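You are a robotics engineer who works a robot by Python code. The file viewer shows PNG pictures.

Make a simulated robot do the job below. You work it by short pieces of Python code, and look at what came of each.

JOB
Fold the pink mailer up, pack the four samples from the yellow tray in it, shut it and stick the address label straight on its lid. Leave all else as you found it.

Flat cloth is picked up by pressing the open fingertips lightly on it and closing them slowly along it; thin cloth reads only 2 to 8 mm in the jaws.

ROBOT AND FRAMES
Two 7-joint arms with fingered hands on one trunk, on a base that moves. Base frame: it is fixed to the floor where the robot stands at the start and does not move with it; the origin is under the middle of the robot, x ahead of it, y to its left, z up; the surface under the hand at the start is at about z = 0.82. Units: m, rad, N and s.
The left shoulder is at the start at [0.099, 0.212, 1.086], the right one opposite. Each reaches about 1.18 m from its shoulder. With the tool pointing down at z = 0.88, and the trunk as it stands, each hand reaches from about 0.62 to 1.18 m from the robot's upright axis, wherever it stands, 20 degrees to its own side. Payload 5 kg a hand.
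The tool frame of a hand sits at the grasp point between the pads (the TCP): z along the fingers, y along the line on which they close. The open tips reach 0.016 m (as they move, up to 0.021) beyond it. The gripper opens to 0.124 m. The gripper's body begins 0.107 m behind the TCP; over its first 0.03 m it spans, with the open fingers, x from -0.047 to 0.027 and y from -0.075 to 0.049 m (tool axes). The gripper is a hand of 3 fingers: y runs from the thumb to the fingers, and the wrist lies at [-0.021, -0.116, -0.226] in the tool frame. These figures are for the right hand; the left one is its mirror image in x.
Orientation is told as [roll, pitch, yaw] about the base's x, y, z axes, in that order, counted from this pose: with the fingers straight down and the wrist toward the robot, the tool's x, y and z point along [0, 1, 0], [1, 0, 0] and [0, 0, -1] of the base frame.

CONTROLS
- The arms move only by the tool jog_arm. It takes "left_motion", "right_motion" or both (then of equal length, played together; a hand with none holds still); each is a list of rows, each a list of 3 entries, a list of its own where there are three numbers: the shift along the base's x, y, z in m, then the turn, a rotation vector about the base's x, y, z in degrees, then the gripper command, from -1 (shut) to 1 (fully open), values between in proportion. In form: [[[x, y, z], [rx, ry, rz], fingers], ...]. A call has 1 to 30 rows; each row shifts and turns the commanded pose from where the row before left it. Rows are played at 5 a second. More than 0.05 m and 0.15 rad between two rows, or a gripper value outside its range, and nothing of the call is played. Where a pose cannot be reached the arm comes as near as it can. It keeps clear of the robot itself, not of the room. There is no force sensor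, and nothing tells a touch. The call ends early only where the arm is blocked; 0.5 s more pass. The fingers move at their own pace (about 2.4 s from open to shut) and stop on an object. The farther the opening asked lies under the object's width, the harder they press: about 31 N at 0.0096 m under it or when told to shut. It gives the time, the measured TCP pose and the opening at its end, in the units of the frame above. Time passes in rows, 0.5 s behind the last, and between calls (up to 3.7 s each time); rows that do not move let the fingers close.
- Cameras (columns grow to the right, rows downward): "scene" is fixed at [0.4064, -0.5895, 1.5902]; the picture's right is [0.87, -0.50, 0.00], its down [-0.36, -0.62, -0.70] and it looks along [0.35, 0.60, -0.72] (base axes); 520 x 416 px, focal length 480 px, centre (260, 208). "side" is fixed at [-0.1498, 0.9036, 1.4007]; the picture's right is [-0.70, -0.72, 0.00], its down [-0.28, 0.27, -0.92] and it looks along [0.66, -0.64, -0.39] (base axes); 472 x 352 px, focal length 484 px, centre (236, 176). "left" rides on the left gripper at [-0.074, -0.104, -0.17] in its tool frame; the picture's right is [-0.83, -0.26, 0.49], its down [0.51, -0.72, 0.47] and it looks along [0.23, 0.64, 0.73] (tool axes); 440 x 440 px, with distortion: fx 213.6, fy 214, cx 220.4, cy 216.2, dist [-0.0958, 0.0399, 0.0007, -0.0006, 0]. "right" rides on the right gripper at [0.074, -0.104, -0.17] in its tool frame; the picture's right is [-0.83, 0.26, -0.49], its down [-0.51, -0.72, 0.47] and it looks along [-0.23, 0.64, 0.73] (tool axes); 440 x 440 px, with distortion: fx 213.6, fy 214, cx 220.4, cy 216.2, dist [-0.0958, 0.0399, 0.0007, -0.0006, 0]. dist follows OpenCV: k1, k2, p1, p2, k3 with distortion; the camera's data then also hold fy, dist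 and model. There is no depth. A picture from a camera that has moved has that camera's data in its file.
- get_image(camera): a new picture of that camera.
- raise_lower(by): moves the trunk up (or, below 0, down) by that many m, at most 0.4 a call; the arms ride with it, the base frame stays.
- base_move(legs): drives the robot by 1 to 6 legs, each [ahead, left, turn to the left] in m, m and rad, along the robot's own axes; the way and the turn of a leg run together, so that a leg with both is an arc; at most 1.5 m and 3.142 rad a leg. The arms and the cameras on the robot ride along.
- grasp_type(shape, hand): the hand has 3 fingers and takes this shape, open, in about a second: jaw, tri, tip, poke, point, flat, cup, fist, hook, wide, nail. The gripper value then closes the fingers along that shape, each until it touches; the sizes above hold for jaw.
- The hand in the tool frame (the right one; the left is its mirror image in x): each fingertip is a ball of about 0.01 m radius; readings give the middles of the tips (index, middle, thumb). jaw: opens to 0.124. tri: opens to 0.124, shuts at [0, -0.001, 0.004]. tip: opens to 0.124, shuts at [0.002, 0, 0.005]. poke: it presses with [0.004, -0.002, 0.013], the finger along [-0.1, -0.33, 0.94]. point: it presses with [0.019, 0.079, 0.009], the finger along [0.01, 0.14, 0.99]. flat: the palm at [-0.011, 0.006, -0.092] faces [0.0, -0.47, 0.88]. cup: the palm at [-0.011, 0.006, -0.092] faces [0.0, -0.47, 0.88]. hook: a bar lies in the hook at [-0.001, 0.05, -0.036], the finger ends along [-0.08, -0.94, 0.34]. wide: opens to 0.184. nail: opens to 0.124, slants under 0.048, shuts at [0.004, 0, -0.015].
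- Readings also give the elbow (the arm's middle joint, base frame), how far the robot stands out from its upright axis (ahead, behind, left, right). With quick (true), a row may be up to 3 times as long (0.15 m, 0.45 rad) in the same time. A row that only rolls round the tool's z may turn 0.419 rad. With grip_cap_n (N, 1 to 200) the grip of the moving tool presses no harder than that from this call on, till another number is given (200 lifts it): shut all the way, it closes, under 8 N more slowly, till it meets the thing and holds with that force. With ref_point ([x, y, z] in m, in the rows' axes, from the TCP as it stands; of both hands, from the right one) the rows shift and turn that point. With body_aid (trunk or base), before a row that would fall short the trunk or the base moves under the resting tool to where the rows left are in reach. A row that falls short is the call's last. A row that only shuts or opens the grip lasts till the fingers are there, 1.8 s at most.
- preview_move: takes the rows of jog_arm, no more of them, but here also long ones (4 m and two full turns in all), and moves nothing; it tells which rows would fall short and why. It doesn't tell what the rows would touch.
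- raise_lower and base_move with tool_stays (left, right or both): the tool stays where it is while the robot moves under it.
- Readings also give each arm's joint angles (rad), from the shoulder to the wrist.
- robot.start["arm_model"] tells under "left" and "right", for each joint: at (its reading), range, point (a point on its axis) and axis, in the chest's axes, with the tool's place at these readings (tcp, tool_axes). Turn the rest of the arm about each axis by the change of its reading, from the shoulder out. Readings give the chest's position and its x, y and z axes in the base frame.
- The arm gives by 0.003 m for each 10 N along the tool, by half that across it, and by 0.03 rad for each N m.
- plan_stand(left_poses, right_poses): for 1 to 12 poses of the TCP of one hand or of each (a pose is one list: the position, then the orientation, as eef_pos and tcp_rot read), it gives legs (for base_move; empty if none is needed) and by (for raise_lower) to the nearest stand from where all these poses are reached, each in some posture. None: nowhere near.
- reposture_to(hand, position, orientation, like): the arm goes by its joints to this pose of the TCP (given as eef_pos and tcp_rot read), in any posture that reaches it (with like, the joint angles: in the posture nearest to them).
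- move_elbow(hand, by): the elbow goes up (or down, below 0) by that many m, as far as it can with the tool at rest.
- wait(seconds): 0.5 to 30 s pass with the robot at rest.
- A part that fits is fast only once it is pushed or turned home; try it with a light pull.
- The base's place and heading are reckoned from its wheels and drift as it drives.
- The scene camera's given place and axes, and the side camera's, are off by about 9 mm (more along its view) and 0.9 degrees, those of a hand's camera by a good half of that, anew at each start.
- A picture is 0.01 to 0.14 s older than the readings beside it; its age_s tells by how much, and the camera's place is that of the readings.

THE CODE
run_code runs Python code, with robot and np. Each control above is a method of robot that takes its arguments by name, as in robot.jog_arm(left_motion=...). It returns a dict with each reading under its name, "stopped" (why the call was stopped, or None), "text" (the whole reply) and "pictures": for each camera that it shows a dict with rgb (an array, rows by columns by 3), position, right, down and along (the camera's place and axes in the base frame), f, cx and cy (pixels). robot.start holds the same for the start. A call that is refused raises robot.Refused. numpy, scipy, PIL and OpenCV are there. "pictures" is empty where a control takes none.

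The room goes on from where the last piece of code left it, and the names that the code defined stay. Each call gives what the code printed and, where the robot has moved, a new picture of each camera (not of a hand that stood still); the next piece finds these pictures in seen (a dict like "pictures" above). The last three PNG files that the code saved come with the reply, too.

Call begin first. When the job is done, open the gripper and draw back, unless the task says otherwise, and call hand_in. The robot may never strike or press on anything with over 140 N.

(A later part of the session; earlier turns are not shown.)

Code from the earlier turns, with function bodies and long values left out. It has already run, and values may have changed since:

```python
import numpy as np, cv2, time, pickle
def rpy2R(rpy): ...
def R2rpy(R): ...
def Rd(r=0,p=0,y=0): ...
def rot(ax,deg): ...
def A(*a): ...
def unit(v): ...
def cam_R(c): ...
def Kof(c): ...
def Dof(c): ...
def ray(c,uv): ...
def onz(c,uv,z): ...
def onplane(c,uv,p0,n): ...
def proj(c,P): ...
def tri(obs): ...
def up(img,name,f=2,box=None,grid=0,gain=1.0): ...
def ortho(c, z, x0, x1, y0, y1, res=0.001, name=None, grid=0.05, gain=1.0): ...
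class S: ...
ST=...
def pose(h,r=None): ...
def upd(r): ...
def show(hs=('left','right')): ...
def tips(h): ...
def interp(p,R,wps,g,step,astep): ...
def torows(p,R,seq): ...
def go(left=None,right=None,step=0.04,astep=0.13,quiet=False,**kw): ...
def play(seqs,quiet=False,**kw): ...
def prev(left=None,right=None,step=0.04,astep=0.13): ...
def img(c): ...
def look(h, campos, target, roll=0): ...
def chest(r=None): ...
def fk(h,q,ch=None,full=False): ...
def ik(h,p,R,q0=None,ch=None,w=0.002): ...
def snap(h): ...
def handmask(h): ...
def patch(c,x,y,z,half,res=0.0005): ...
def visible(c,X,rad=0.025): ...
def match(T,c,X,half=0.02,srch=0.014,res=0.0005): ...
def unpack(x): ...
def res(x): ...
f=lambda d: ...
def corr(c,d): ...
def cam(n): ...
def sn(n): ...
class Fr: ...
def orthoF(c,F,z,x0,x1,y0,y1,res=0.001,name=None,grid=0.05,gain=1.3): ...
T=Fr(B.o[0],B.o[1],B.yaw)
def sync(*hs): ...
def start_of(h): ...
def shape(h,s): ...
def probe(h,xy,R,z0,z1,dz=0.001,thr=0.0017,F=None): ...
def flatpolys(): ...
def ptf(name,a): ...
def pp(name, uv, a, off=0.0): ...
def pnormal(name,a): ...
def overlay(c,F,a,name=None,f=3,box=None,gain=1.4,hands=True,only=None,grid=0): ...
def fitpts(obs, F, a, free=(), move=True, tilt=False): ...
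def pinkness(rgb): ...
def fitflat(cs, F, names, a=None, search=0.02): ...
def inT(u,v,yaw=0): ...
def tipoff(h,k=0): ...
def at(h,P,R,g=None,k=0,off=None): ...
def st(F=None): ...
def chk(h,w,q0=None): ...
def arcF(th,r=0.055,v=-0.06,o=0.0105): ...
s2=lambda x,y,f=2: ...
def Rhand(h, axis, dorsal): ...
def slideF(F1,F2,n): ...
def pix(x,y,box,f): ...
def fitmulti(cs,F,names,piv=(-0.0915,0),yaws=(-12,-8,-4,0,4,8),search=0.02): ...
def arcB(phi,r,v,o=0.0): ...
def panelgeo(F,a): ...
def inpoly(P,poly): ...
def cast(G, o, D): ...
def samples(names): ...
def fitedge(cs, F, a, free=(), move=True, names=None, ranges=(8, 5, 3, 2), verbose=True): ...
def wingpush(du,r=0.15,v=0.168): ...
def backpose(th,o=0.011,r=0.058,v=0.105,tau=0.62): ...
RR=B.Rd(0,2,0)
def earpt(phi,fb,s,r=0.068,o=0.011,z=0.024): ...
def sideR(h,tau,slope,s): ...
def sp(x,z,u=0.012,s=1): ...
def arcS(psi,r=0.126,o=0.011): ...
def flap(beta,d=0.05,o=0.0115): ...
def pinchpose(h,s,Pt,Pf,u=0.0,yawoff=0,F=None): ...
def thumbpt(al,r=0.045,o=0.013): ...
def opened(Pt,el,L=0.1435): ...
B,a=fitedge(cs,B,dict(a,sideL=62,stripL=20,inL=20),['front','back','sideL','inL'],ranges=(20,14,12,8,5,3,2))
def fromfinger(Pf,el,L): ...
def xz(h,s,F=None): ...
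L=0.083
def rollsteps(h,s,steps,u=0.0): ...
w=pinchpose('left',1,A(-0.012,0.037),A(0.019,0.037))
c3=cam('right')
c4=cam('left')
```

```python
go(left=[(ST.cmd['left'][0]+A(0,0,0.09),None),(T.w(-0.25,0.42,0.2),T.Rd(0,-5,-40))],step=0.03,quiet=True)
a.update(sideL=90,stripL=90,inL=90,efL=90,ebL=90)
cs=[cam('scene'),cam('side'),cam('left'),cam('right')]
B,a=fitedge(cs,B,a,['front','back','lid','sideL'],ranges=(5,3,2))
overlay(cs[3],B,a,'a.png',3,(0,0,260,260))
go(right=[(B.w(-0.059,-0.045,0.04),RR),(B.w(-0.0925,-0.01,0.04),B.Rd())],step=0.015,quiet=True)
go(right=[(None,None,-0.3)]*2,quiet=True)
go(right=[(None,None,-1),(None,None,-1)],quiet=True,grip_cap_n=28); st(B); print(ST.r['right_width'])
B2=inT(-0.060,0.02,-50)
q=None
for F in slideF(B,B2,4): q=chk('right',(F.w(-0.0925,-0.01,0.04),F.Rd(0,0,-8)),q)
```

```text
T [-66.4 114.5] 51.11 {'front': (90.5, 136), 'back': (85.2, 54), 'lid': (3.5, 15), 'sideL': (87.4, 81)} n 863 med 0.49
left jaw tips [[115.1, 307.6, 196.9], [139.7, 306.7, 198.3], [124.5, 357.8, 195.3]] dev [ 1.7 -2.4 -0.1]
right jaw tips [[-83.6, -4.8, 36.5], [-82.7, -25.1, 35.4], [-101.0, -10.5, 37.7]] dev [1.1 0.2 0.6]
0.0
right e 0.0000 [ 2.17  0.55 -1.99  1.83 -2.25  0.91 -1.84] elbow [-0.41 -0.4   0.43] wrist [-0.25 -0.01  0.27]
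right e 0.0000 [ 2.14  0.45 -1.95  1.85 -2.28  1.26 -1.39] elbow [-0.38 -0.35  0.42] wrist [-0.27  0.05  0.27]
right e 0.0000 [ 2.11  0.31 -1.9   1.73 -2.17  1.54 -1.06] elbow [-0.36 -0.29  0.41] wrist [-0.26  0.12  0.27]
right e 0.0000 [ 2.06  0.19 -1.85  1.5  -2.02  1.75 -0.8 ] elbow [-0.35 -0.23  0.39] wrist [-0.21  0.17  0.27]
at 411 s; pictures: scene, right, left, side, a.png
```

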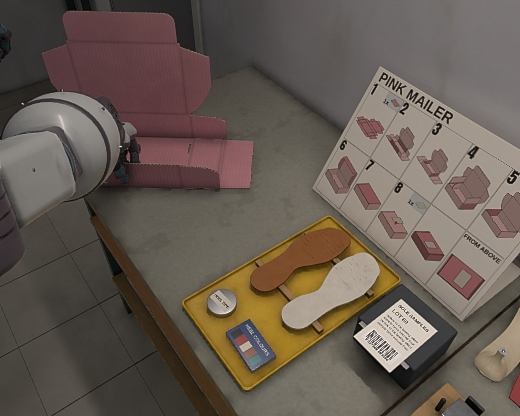

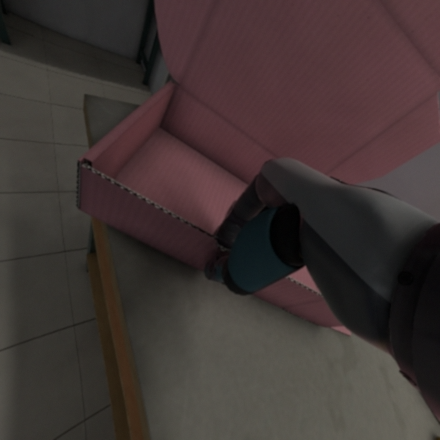

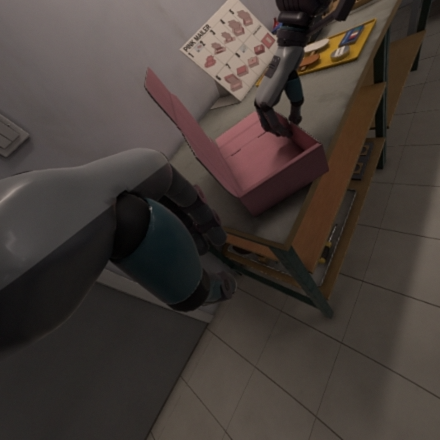

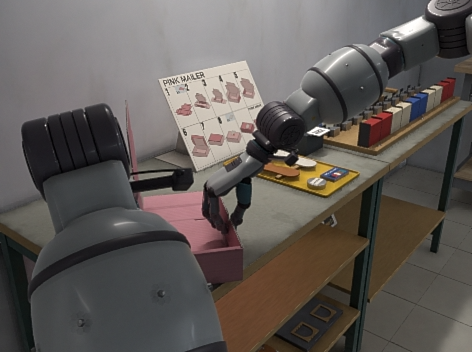

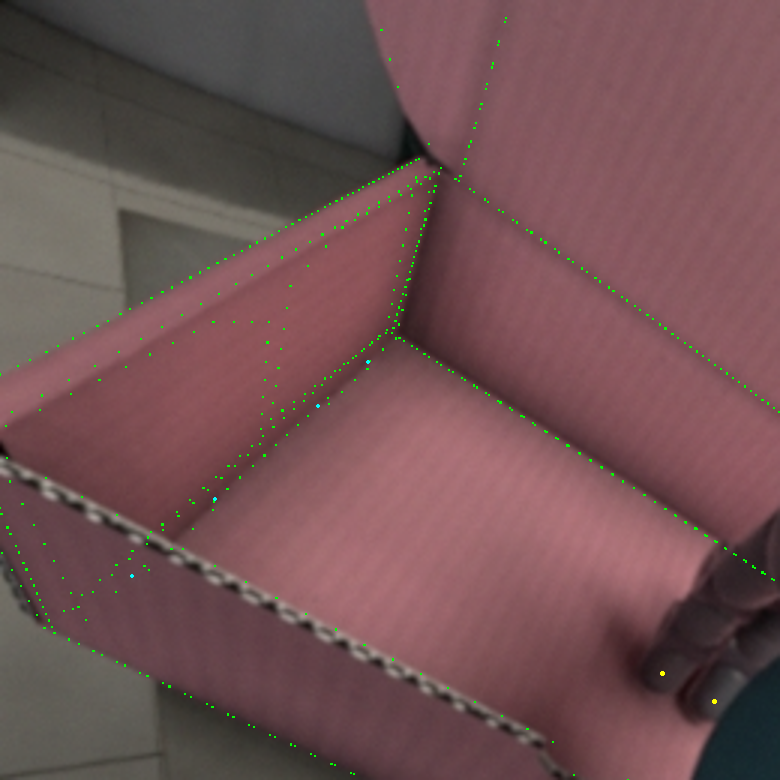

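```python
FF=slideF(B,B2,30)
go(right=[(F.w(-0.0925,-0.01,0.040),F.Rd(0,0,-min(5,1.0*(i+1)))) for i,F in enumerate(FF[:15])],left=[(T.w(-0.27,0.45,0.22),None)],quiet=True)
cs=[cam('scene'),cam('left'),cam('right')]
B1,_=fitedge(cs,FF[14],a,[],ranges=(16,12,8,5,3,2)); print(T.l(FF[14].o),FF[14].yaw-T.yaw)
go(right=[(F.w(-0.0925,-0.01,0.040),F.Rd(0,0,-5)) for i,F in enumerate(FF[15:])],quiet=True)
go(right=[(None,B2.Rd(0,0,-1))],quiet=True)
go(right=[(None,None,-0.3)]*2,quiet=True,grip_cap_n=200)
cs=[cam('scene'),cam('side'),cam('left'),cam('right')]
B,a=fitedge(cs,B2,a,['front','back','lid','wingR'],ranges=(16,12,8,5,3,2))
overlay(cs[0],B,a,'a.png',3.5)
```

```text
T [-62.4  59. ] -4.13 {} n 737 med 0.55
[-0.0632  0.0673  0.    ] 0.5532355947721381
T [-67.2  16.8] -54.16 {'front': (92.1, 162), 'back': (82.2, 85), 'lid': (6.2, 8), 'wingR': (-0.6, 38)} n 999 med 0.42
at 421 s; pictures: scene, right, left, side, a.png
```

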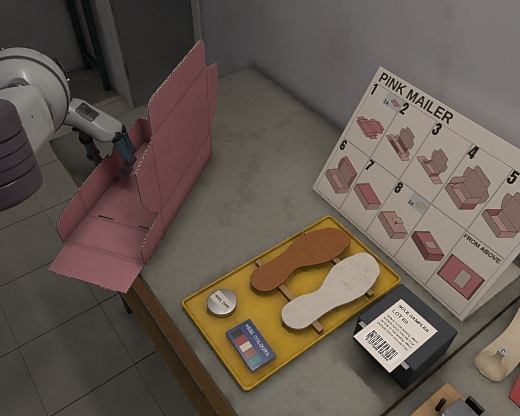

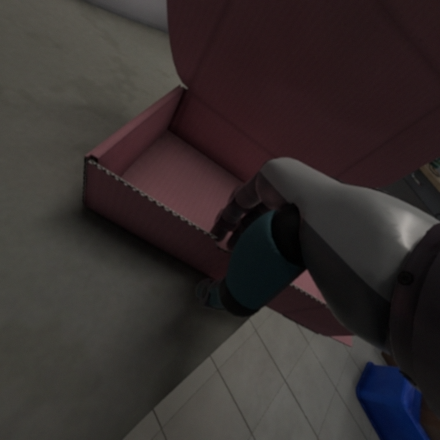

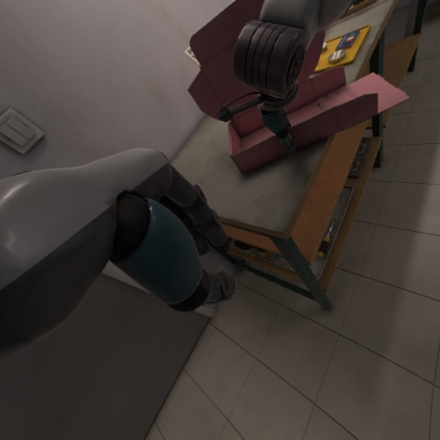

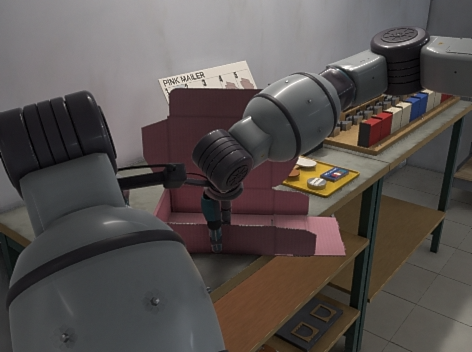

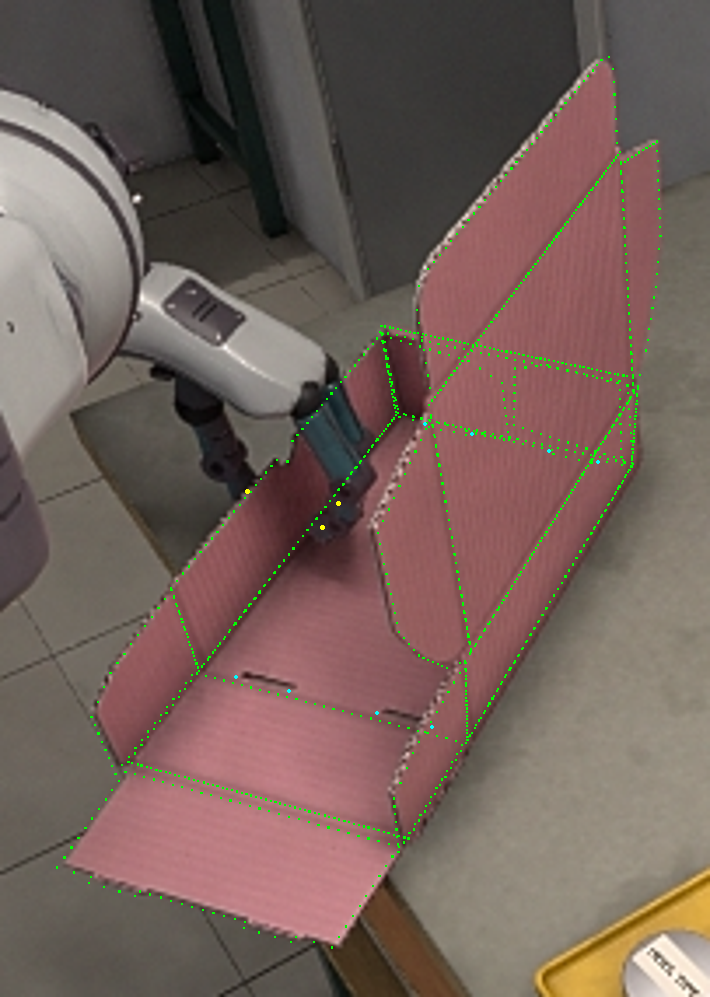

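```python
go(right=[(B.w(-0.0925,-0.01,0.12),None),(T.w(-0.27,0.0,0.18),T.Rd(0,0,-20)),(T.w(-0.33,-0.25,0.25),T.Rd(0,0,0)),(T.w(-0.28,-0.50,0.30),T.Rd(20,0,10))],quiet=True); show()
pt,Rt=T.w(-0.2,-0.56,0.30),T.Rd(60,10,30)
q,e=ik('right',pt,Rt,[1.5,1.0,-0.69,0.8,2.2,-1.8,-0.1]); print(q,e)
qa=np.array(ST.r['right_joint angles'])
for s in np.linspace(0,1,9): print(T.l(fk('right',qa+(q-qa)*s)[0]).round(2),end=' ')
```

```text
left [0.3379 0.6443 1.0412] [  0.   -4.9 -33.4] w 0.0323 jaw q [ 0.87  0.94  0.15  2.    1.39 -1.59 -0.26] elb [-0.1   0.78  0.98]
right [ 0.4377 -0.3014  1.1215] [19.4  0.5 14.6] w 0.045 jaw q [ 2.5   1.6  -1.77  1.78 -1.26  1.14 -3.01] elb [-0.07 -0.52  1.23]
t 426.9 stopped None chest [-0.1856, 0.1698, 1.2322] base [-0.2406, 0.1598, 0.112]
[ 1.7511  1.001  -0.7191  0.6728  2.0891 -1.9701 -0.1663] 1.732499368101921e-05
[-0.28 -0.5   0.3 ] [-0.18 -0.46  0.46] [-0.1  -0.53  0.63] [-0.07 -0.69  0.7 ] [-0.06 -0.85  0.63] [-0.07 -0.89  0.47] [-0.09 -0.8   0.31] [-0.13 -0.65  0.26] [-0.2  -0.56  0.3 ]
at 427 s; pictures: scene, right, side
```

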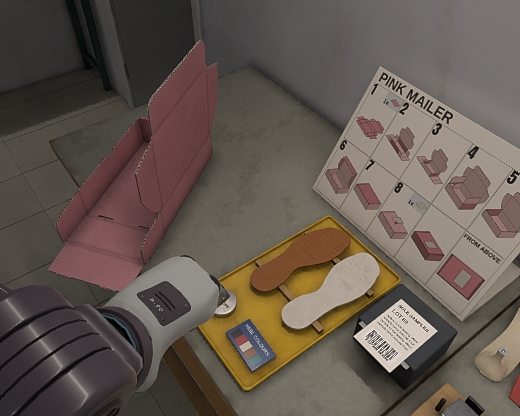

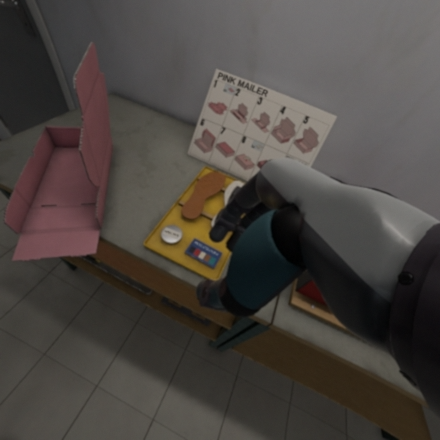

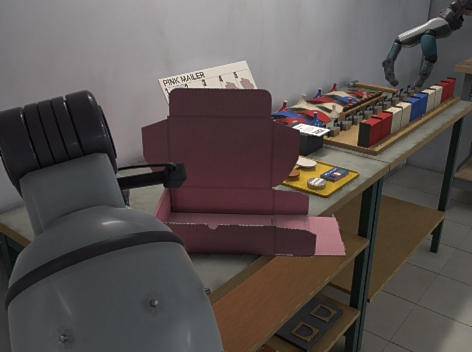

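```python
for qq in ([1.2,1.0,-0.7,1.7,-1.1,0.35,-2.5],[1.0,1.2,-0.5,1.9,-1.1,0.35,-2.5],[0.9,1.2,-0.6,1.7,-1.0,0.4,-2.6],[0.8,1.3,-0.5,1.8,-1.0,0.4,-2.6]):
    p,R,pts=fk('right',qq,full=True); print(T.l(p),np.degrees(R2rpy(T.R.T@R)).round(),T.l(pts[3]).round(2),T.l(pts[5]).round(2))
```

```text
[-0.0673 -0.1916  0.2487] [ 84.   1. -10.] [-0.63 -0.56  0.21] [-0.22 -0.39  0.25]
[-0.1506 -0.238   0.2832] [ 79.  -3. -10.] [-0.71 -0.61  0.25] [-0.31 -0.44  0.3 ]
[-0.1389 -0.3192  0.1078] [ 73.  11. -16.] [-0.73 -0.61  0.24] [-0.3  -0.5   0.17]
[-0.1745 -0.3275  0.1386] [ 70.   9. -15.] [-0.76 -0.63  0.27] [-0.33 -0.51  0.21]
at 427 s; pictures: none, as the robot has not moved
```

```python
qq=[1.0,1.55,-0.7,1.75,-1.1,0.4,-2.6]
p,R,pts=fk('right',qq,full=True); print(T.l(p),np.degrees(R2rpy(T.R.T@R)).round(),T.l(pts[3]).round(2),T.l(pts[5]).round(2))
r=upd(robot.reposture_to(hand='right',position=list(map(float,p)),orientation=list(map(float,R2rpy(R))),like=qq)); sync('right'); show(['right'])
q2=[1.0,1.55,-0.7,1.75,-1.1+np.pi,-0.4,-2.6+np.pi]; q2,e=ik('right',p,R,q2); print(q2,e)
try:
    r=upd(robot.reposture_to(hand='right',position=list(map(float,p)),orientation=list(map(float,R2rpy(R))),like=list(map(float,q2)))); sync('right'); show(['right'])
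except robot.Refused as ex: print('refused',ex)
```

```text
[-0.18   -0.4709  0.1759] [ 52.   1. -23.] [-0.79 -0.65  0.39] [-0.36 -0.6   0.3 ]
right [ 0.534  -0.2605  1.0029] [ 52.3   1.  -16.2] w 0.0449 jaw q [ 1.94  1.56 -1.65  1.75 -1.06  0.39 -2.62] elb [-0.05 -0.51  1.21]
t 432.9 stopped None chest [-0.1857, 0.1694, 1.23] base [-0.2406, 0.1599, 0.112]
[ 1.0036  1.5508 -0.6972  1.7515  2.0361 -0.4038  0.5491] 7.654255036821725e-07
right [ 0.5322 -0.2615  0.9985] [ 52.    1.3 -16.2] w 0.0449 jaw q [ 1.49  1.56 -1.19  1.75  2.06 -0.4   0.53] elb [-0.05 -0.51  1.21]
t 438.3 stopped None chest [-0.1863, 0.1696, 1.2297] base [-0.2406, 0.1599, 0.112]
at 438 s; pictures: scene, right, side
```

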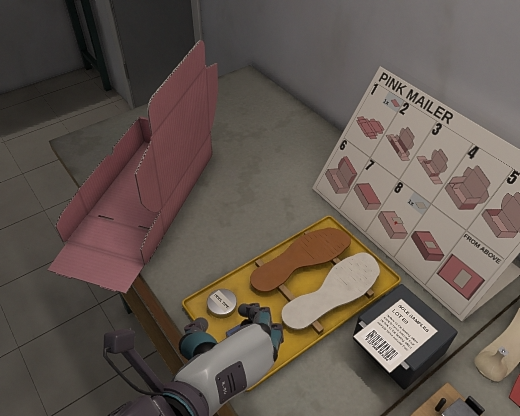

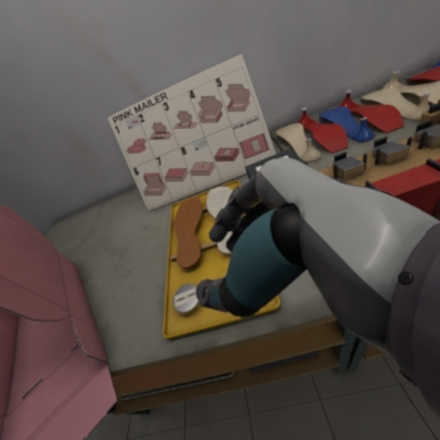

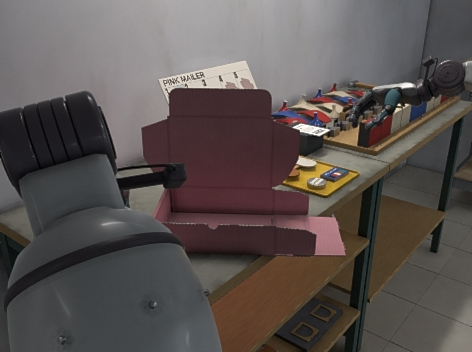

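```python
shape('right','flat')
RRs=sideR('right',20,15,-1)
w=at('right',B.w(0.125,-0.30,0.08),RRs,k=1,off=(-0.0155,0.131,-0.0238))
chk('right',w)
RLh=B.Rd(0,2,0)
go(right=[(ST.cmd['right'][0]+T.R@A(-0.1,-0.02,0.02),w[1],1),w],left=[(B.w(-0.07,0.0,0.16),RLh,0.25)],quiet=True); show()
go(left=[(B.w(-0.06,0.0,0.05),RLh,0.25)],step=0.025,quiet=True)
cs=[cam('scene'),cam('side'),cam('left'),cam('right')]
for sel in ([0],[2],[3],[0,1,2,3]): B1,a1=fitedge([cs[i] for i in sel],B,a,['front','back','lid'],ranges=(8,5,3,2))
overlay(cs[2],B1,a1,'a.png',2.5,(140,0,440,440)); overlay(cs[0],B1,a1,'b.png',3.5)
```

```text
right e 0.0001 [ 0.26  1.41 -0.18  1.95  2.83 -0.72 -0.08] elbow [-0.82 -0.64  0.31] wrist [-0.42 -0.51  0.16]
left [0.5423 0.2875 0.9796] [ -0.1   1.9 -48. ] w 0.0752 jaw q [ 1.4   0.37 -0.59  1.65  0.99 -1.59 -0.18] elb [0.16 0.58 0.97]
right [ 0.3281 -0.075   0.9469] [83.3 14.5 18.6] w 0.1188 flat q [ 0.21  1.19  0.02  1.94  2.47 -0.84  0.2 ] elb [-0.11 -0.48  1.05]
t 442.8 stopped None chest [-0.1869, 0.1692, 1.2357] base [-0.2406, 0.1598, 0.112]
T [-62.7  12.9] -54.43 {'front': (88.4, 44), 'back': (88.1, 45), 'lid': (-0.1, 3)} n 341 med 0.27
T [-67.4  15.3] -54.22 {'front': (89.2, 43), 'back': (90.8, 20), 'lid': (-13.7, 0)} n 196 med 0.28
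T [-66.  13.] -54.49 {'front': (89.0, 66), 'back': (87.0, 34), 'lid': (1.4, 30)} n 370 med 0.45
T [-63.8  16. ] -54.52 {'front': (88.6, 173), 'back': (86.2, 105), 'lid': (1.9, 34)} n 1074 med 0.55
at 444 s; pictures: scene, right, left, side, a.png, b.png
```

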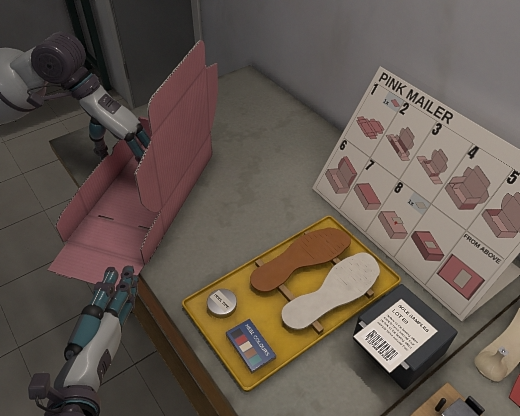

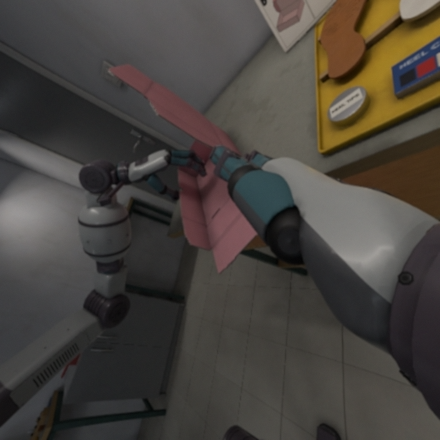

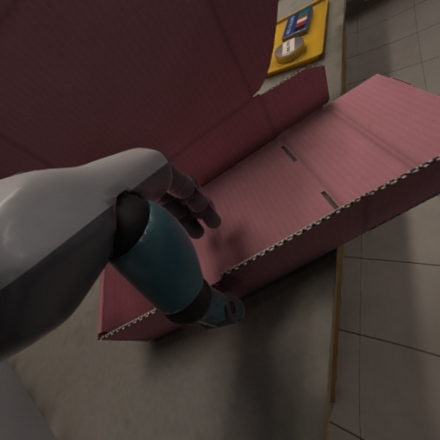

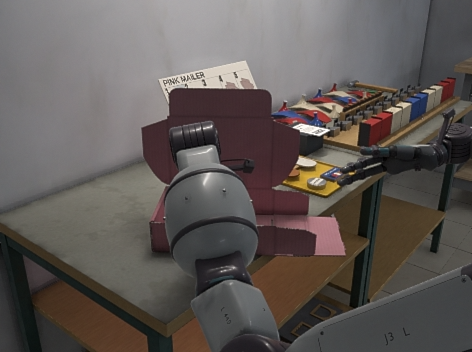

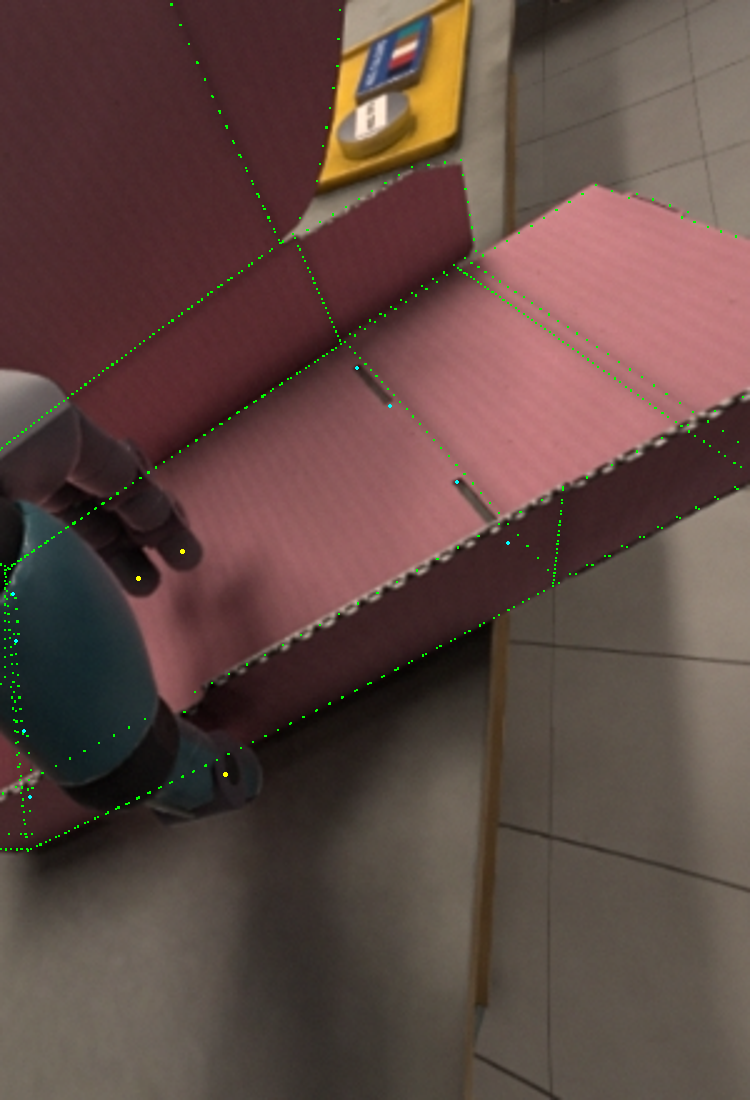

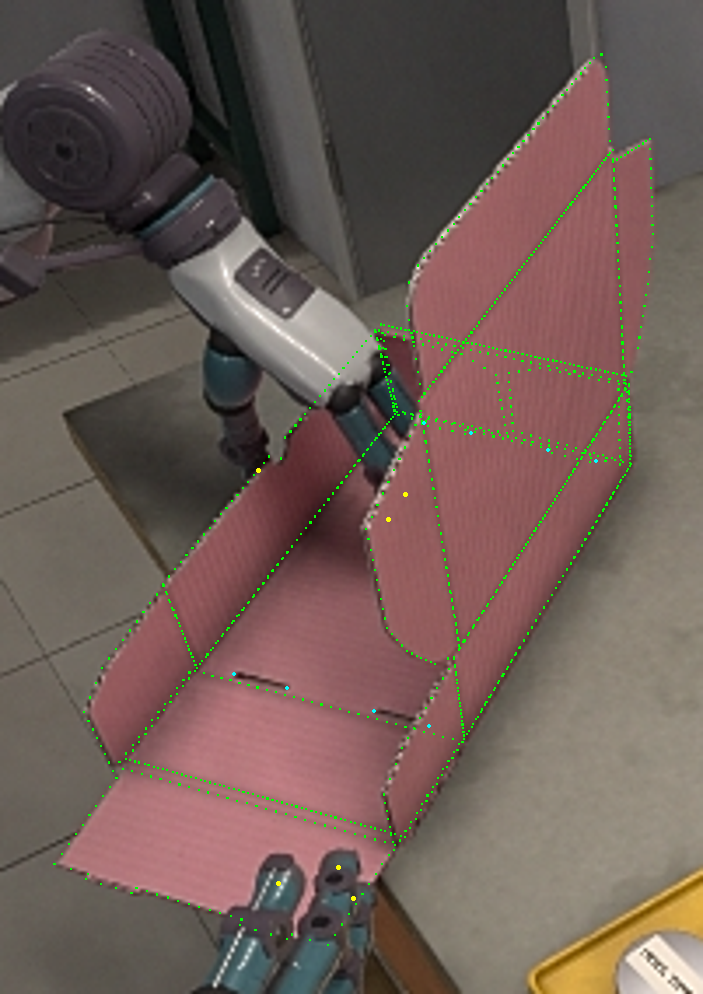

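```python
B,a=B1,a1
go(left=[(B.w(-0.059,0.035,0.03),RLh),(B.w(-0.059,0.035,0.010),RLh)],step=0.007,quiet=True)
RRs=sideR('right',20,15,-1)
go(right=[at('right',B.w(0.125,-0.25,0.04),RRs,k=1),at('right',B.w(earpt(0,1,-1,o=0.026)),RRs,k=1)],step=0.025,quiet=True); st(B)
go(right=[at('right',B.w(earpt(ph,1,-1)),RRs,k=1) for ph in list(range(0,131,10))+[133]],step=0.02,quiet=True); st(B)
c1=cam('left')
go(right=[at('right',B.w(earpt(ph,1,-1)),RRs,k=1) for ph in range(120,69,-10)]+[at('right',B.w(0.0,-0.26,0.04),RRs,k=1)],step=0.02,quiet=True); show(['right'])
cs=[cam('scene'),cam('left'),cam('right')]
B,a=fitedge(cs,B,dict(a,ebR=89),['front','back','lid','ebR'],ranges=(12,8,5,3,2))
overlay(cs[1],B,a,'a.png',3,(170,0,440,260)); overlay(cs[0],B,a,'b.png',3.5)
```

```text
left jaw tips [[-7.5, 26.9, 12.7], [-11.9, 51.6, 13.3], [-109.2, 36.4, 15.8]] dev [0.2 0.9 8.1]
right flat tips [[119.2, -205.7, 57.6], [117.4, -200.8, 24.4], [124.8, -250.2, 106.7]] dev [-0.3 -0.9 -0.1]
left jaw tips [[-11.3, 26.1, 12.1], [-10.8, 51.9, 12.5], [-110.0, 36.9, 15.9]] dev [-0.6  1.3  8. ]
right flat tips [[36.1, -98.0, 56.8], [33.2, -93.8, 23.6], [41.7, -142.5, 105.9]] dev [-0.2  0.5 -0.8]
right [0.275  0.0454 0.9045] [83.4 14.3 18.2] w 0.1188 flat q [ 0.29  1.12 -0.24  2.12  2.26 -0.57  0.3 ] elb [-0.11 -0.46  1.01]
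t 455.5 stopped None chest [-0.1904, 0.1694, 1.2368] base [-0.2406, 0.1599, 0.112]
T [-64.9  15.3] -53.75 {'front': (88.1, 121), 'back': (89.8, 111), 'lid': (-3.1, 19), 'ebR': (91.1, 67)} n 785 med 0.53
at 455 s; pictures: scene, right, left, side, a.png, b.png
```

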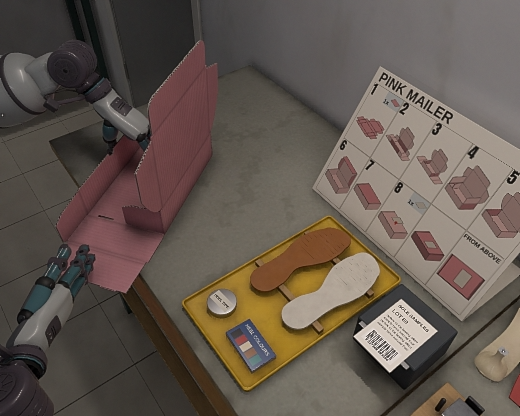

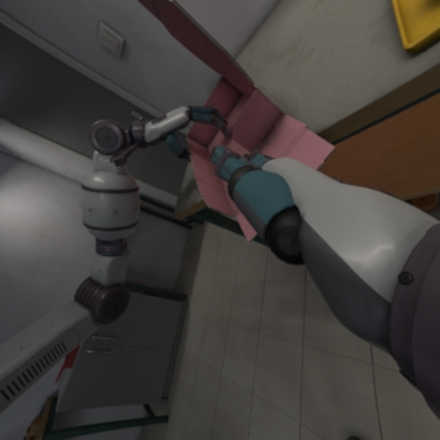

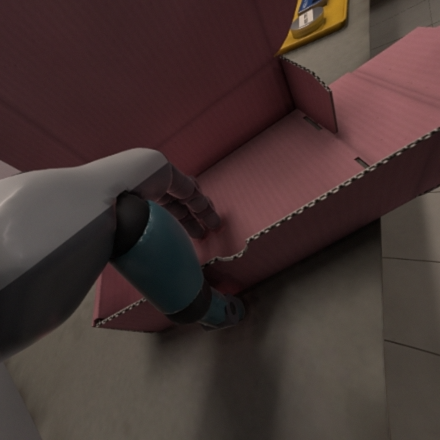

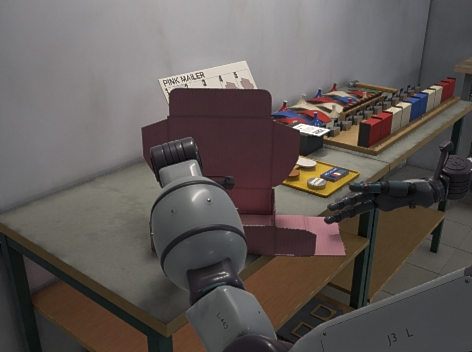

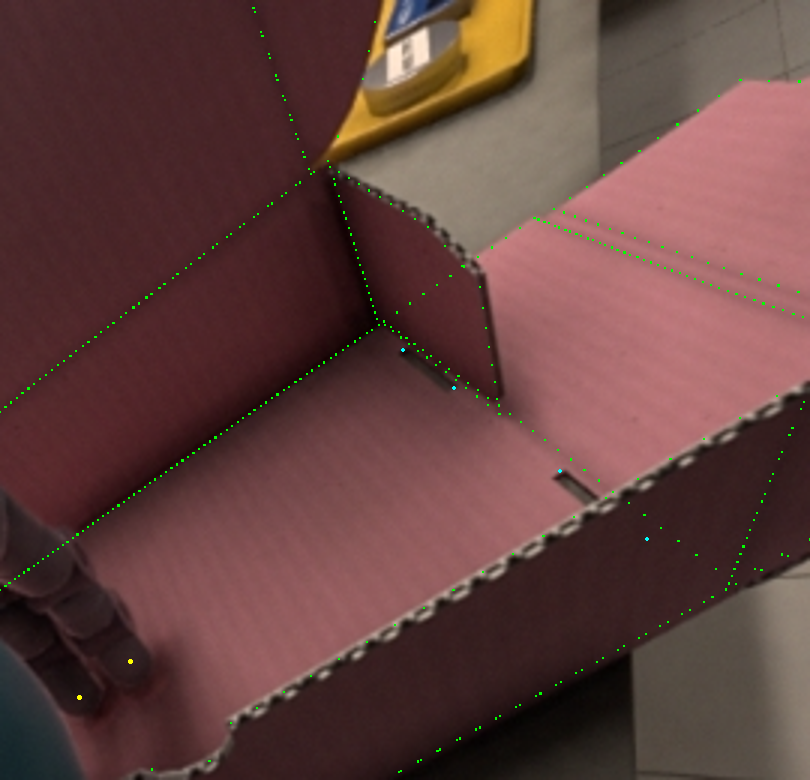

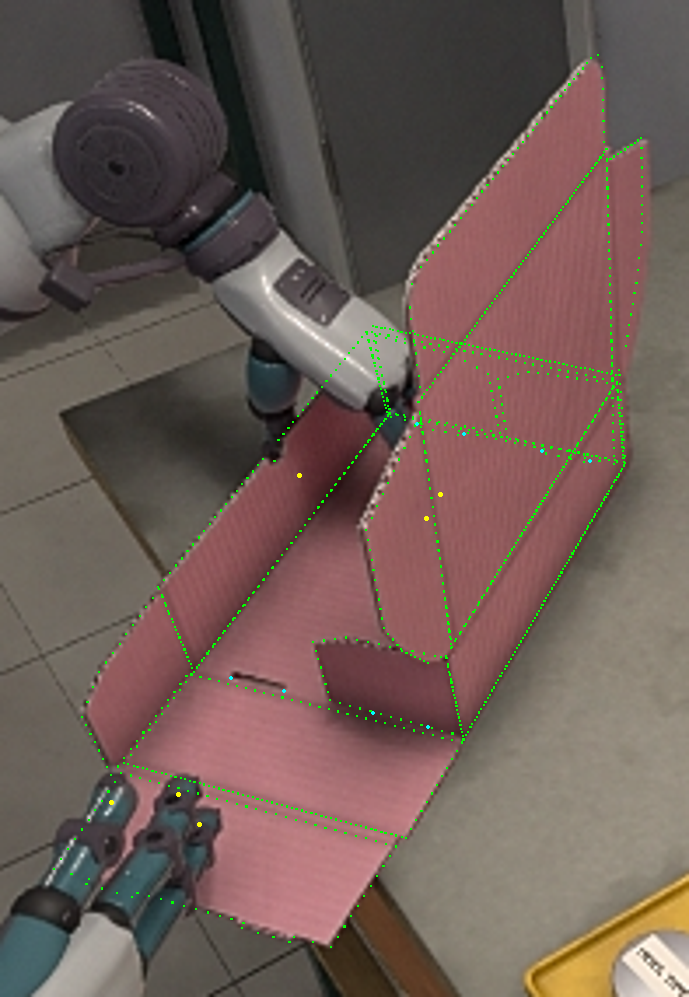

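```python
RRs=sideR('right',14,24,-1)
go(right=[at('right',B.w(-0.06,-0.265,0.035),RRs,k=1),at('right',B.w(-0.125,-0.25,0.03),RRs,k=1),at('right',B.w(earpt(0,-1,-1,o=0.032,r=0.074,z=0.021)),RRs,k=1)],step=0.025,quiet=True); st(B); show(['right'])
if not ST.bad:
    go(right=[at('right',B.w(earpt(ph,-1,-1,r=0.070,z=0.021)),RRs,k=1) for ph in list(range(0,131,10))+[134]],step=0.02,quiet=True); st(B)
    go(right=[at('right',B.w(earpt(ph,-1,-1,z=0.021)),RRs,k=1) for ph in range(120,69,-10)]+[at('right',B.w(-0.02,-0.33,0.06),RRs,k=1)],step=0.02,quiet=True); show(['right'])
cs=[cam('scene'),cam('left'),cam('right')]
B,a=fitedge(cs,B,dict(a,efR=89),['front','back','lid','ebR','efR'],ranges=(12,8,5,3,2))
overlay(cs[1],B,a,'a.png',3,(170,0,440,260)); overlay(cs[0],B,a,'b.png',3.5)
```

```text
left jaw tips [[-11.0, 30.1, 12.5], [-9.5, 53.3, 12.6], [-108.9, 39.6, 16.0]] dev [0.  1.2 8.2]
right flat tips [[-125.2, -206.1, 55.7], [-123.9, -206.1, 22.1], [-126.1, -242.8, 111.0]] dev [-0.4 -0.5  0.4]
right [0.2335 0.189  0.8986] [77.  21.  11.2] w 0.1188 flat q [ 0.62  1.04 -0.68  2.36  1.05 -0.45  1.52] elb [-0.04 -0.43  0.97]
t 457.5 stopped None chest [-0.1884, 0.1703, 1.2355] base [-0.2406, 0.1599, 0.112]
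left jaw tips [[-10.3, 28.8, 12.8], [-10.0, 53.7, 13.0], [-108.6, 39.5, 15.8]] dev [0.3 1.  8. ]
right flat tips [[-34.5, -92.1, 55.2], [-33.5, -92.4, 20.6], [-35.2, -128.9, 109.8]] dev [ 0.4 -1.  -0.9]
right [0.2141 0.0292 0.9361] [76.9 21.  11.1] w 0.0002 flat q [-0.36  1.41  0.28  2.36  2.31 -0.3   0.4 ] elb [-0.12 -0.51  1.16]
t 465.2 stopped None chest [-0.1885, 0.1689, 1.2362] base [-0.2405, 0.1599, 0.112]
T [-65.2  16.2] -54.25 {'front': (88.8, 142), 'back': (86.6, 103), 'lid': (0.8, 7), 'ebR': (91.5, 73), 'efR': (87.2, 63)} n 829 med 0.52
at 465 s; pictures: scene, right, side, a.png, b.png
```

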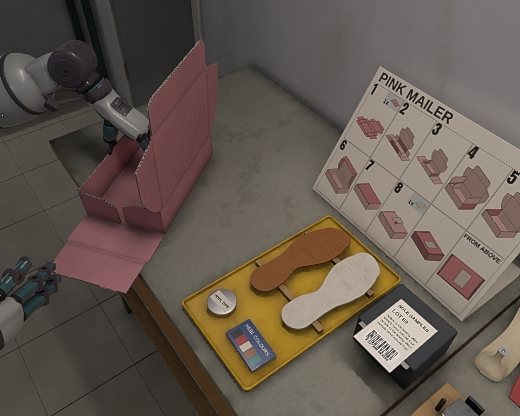

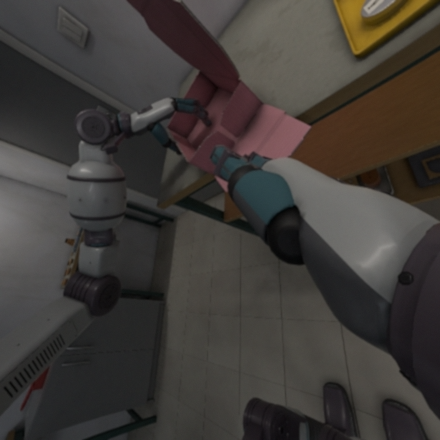

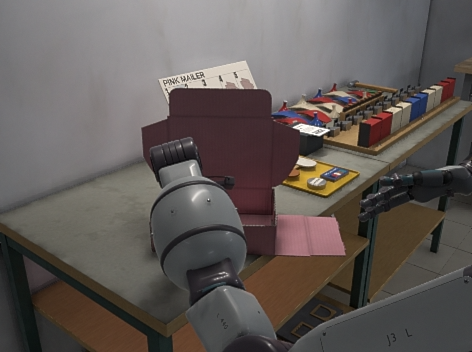

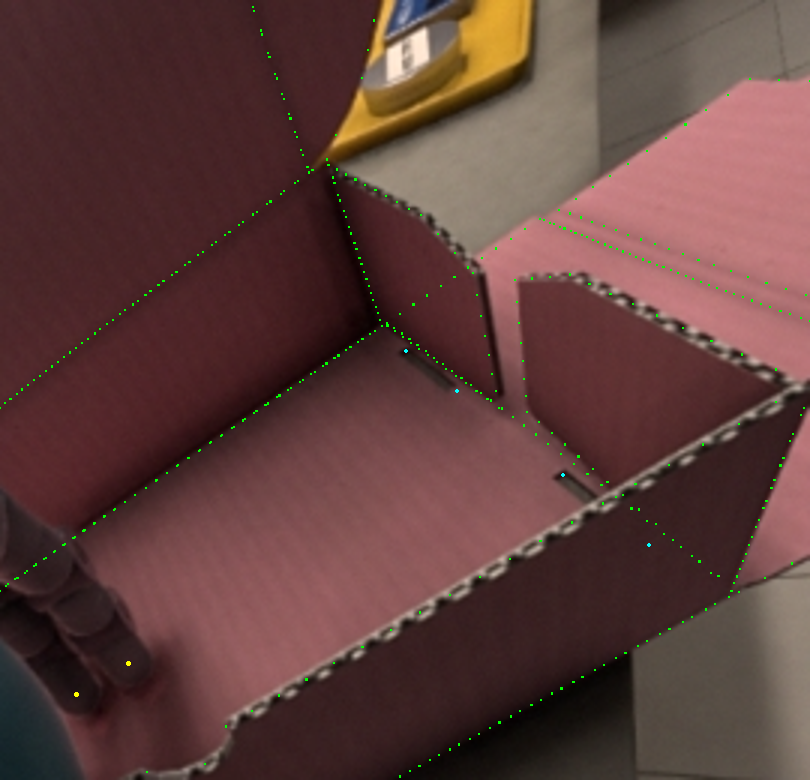

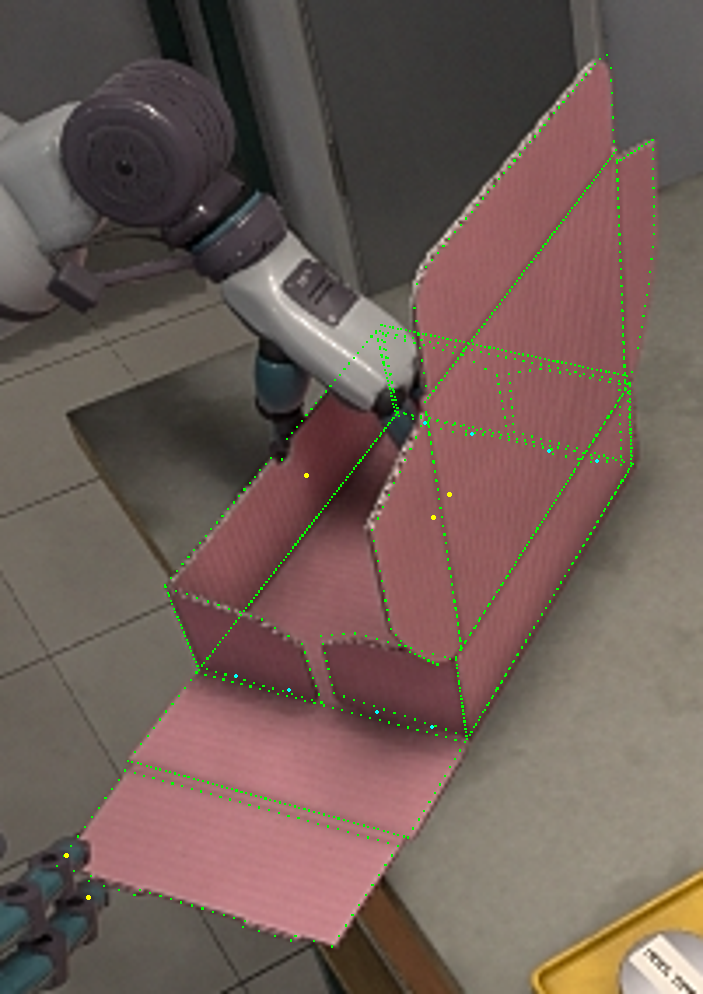

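```python
go(right=[at('right',B.w(earpt(70,-1,-1)),RRs,k=1)],quiet=True)
go(right=[at('right',B.w(earpt(ph,-1,-1,r=0.070,z=0.021)),RRs,k=1) for ph in (85,100,115,125,133,140,140,125,105,85,70)]+[at('right',B.w(0.0,-0.27,0.06),RRs,k=1)],step=0.025,quiet=True)
cs=[cam('scene'),cam('left'),cam('right')]
B,a=fitedge(cs,B,dict(a,efR=91),['front','back','ebR','efR'],ranges=(5,3,2))
RRf=B.Rd(0,-12,112)
go(right=[at('right',B.w(0.02,-0.28,0.08),sideR('right',28,24,-1),k=1)],quiet=True); show(['right'])
go(right=[at('right',B.w(0.012,-0.335,0.08),RRf,k=1)],quiet=True); show(['right'])
print(T.l(B.w(0.012,-0.262,0)))
```

```text
T [-65.4  15.5] -54.4 {'front': (89.1, 133), 'back': (86.7, 104), 'ebR': (91.0, 68), 'efR': (91.5, 59)} n 812 med 0.58
right [0.2822 0.0111 0.9677] [81.4 25.3 23. ] w 0.0002 flat q [ 0.44  1.34 -0.29  2.12  2.37 -0.71  0.49] elb [-0.07 -0.49  1.11]
t 472.5 stopped None chest [-0.1904, 0.1693, 1.2395] base [-0.2406, 0.1598, 0.112]
right [ 0.2847 -0.1031  0.8498] [ -0.3 -12.3  64.6] w 0.0002 flat q [-0.09  1.33  0.25  2.22  1.73 -0.69 -0.73] elb [-0.13 -0.51  1.12]
t 475.7 stopped None chest [-0.1903, 0.1695, 1.2392] base [-0.2406, 0.1599, 0.112]
[-0.2714 -0.1468  0.    ]
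at 476 s; pictures: scene, right, side
```

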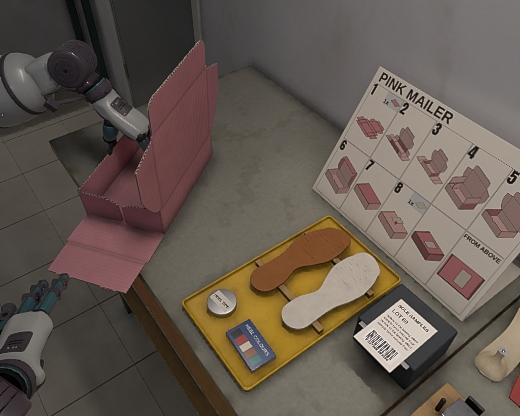

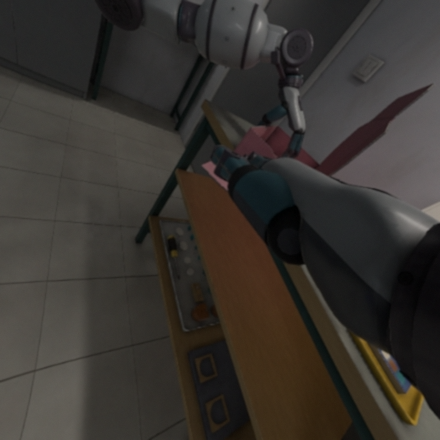

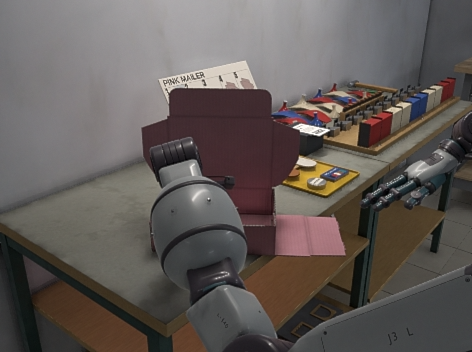

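```python
go(right=[at('right',B.w(0.012,-0.33,-0.037),RRf,k=1),at('right',B.w(0.012,-0.262,-0.037),RRf,k=1)],step=0.025,quiet=True); st(B)
if not ST.bad:
    go(right=[at('right',sp(*arcS(p),s=-1),RRf,k=1) for p in list(range(-6,67,8))+list(range(72,105,8))],step=0.025,quiet=True); st(B)
    cs=[cam('scene'),cam('left'),cam('right')]
    B1,a1=fitedge(cs,B,dict(a,sideR=90,stripR=17,inR=17),['front','back','sideR','inR'],ranges=(12,8,5,3,2))
    overlay(cs[1],B1,a1,'a.png',3,(170,0,440,260)); overlay(cs[0],B1,a1,'b.png',3.5)
```

```text
left jaw tips [[-9.1, 29.6, 12.7], [-8.1, 53.3, 12.5], [-107.6, 39.2, 15.9]] dev [1.3 1.8 8.2]
right flat tips [[-11.8, -285.1, -34.2], [12.2, -260.4, -37.6], [-23.2, -347.9, -17.8]] dev [ 0.9  1.8 -0.8]
left jaw tips [[-8.8, 29.8, 12.3], [-8.3, 53.2, 12.4], [-107.8, 39.2, 15.8]] dev [1.1 1.7 8.1]
right flat tips [[-13.3, -140.0, 128.7], [10.6, -115.2, 125.3], [-24.4, -202.9, 144.8]] dev [-0.4  0.1 -1.9]
T [-67.3  15.2] -54.05 {'front': (88.9, 71), 'back': (86.5, 70), 'sideR': (93.4, 58), 'inR': (13.5, 44)} n 534 med 0.51
at 481 s; pictures: scene, right, side, a.png, b.png
```

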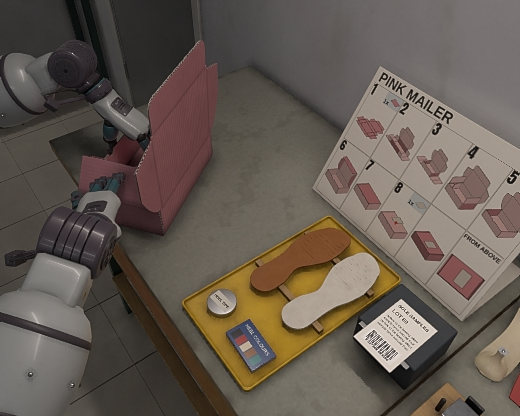

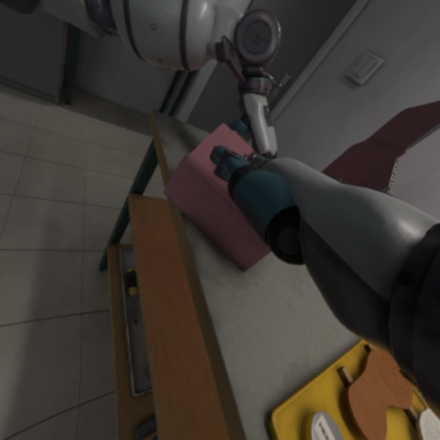

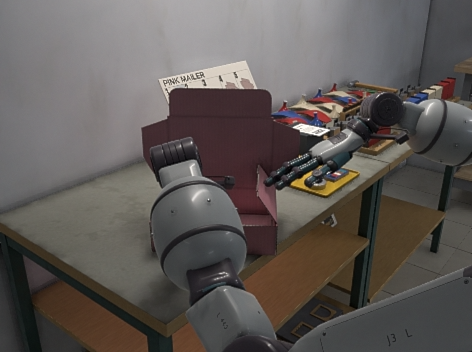

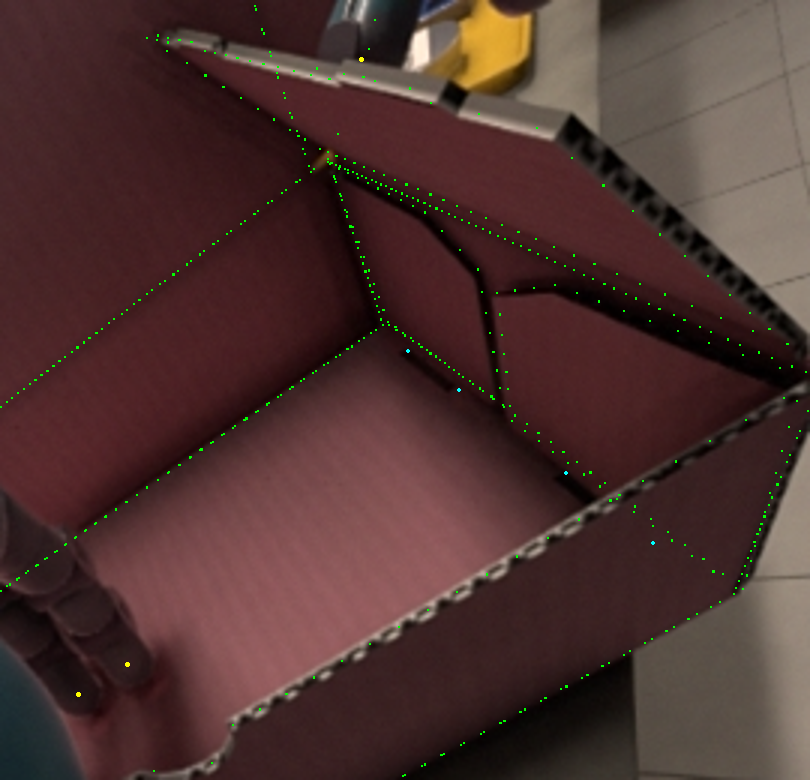

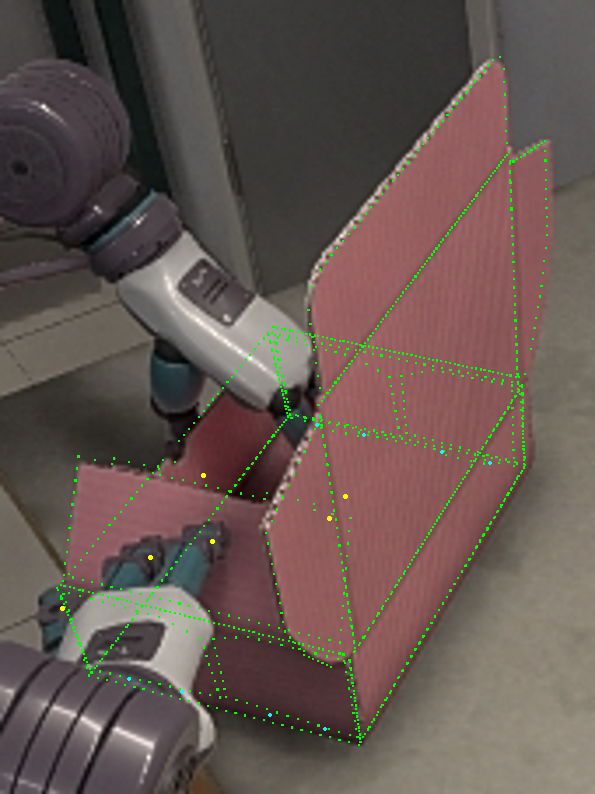

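```python
go(right=[at('right',sp(*flap(b,0.047),s=-1),RRf,k=1) for b in (45,55,65,75,60,45)]+[at('right',sp(*arcS(p),s=-1),RRf,k=1) for p in (100,90,80,70,62)]+[at('right',sp(-0.10,0.15,s=-1),RRf,k=1)],step=0.02,quiet=True)
cs=[cam('scene'),cam('left'),cam('right')]
B,a=fitedge(cs,B,dict(a,sideR=62,stripR=20,inR=20),['front','back','sideR','inR'],ranges=(16,12,8,5,3,2))
overlay(cs[0],B,a,'b.png',3.5)
shape('right','jaw')
P1=[fromfinger(arcS(p,0.119,0.012),42,L) for p in range(66,105,7)]
P1+=[fromfinger(flap(b,d,0.0125),el,L) for b,d,el in ((45,0.046,42),(58,0.046,42),(70,0.047,41),(80,0.049,39),(90,0.051,34),(100,0.054,28),(108,0.057,24))]
YO=[10]*7+[8,6,4,2,0,0]
q=None
for p,y in list(zip(P1,YO))[::3]: q=chk('right',pinchpose('right',-1,*p,yawoff=y),q)
show(['right'])
```

```text
T [-64.6  15.7] -54.29 {'front': (88.5, 97), 'back': (86.8, 80), 'sideR': (60.9, 39), 'inR': (-2.4, 27)} n 587 med 0.53
right e 0.0000 [ 0.55  0.8  -0.23  2.13  1.3  -0.54 -0.45] elbow [-0.78 -0.51  0.07] wrist [-0.4  -0.3   0.17]
right e 0.0000 [ 0.67  0.73 -0.28  2.09  1.22 -0.6  -0.39] elbow [-0.74 -0.48  0.05] wrist [-0.37 -0.28  0.19]
right e 0.0000 [ 0.77  0.65 -0.33  2.02  1.16 -0.64 -0.37] elbow [-0.7  -0.45  0.04] wrist [-0.33 -0.25  0.19]
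right e 0.0000 [ 0.76  0.54 -0.32  2.01  0.9  -0.72 -0.22] elbow [-0.69 -0.41  0.01] wrist [-0.33 -0.22  0.18]
right e 0.0000 [ 0.88  0.49 -0.38  1.99  0.71 -1.04 -0.02] elbow [-0.64 -0.39  0.02] wrist [-0.3  -0.18  0.22]
right [ 0.3584 -0.0352  0.9181] [ -0.1 -12.3  64.6] w 0.1189 jaw q [ 0.68  1.18 -0.24  2.18  1.56 -0.96 -0.44] elb [-0.03 -0.47  1.05]
t 486.4 stopped None chest [-0.1897, 0.1692, 1.2346] base [-0.2406, 0.1598, 0.112]
at 486 s; pictures: scene, right, side, b.png
```

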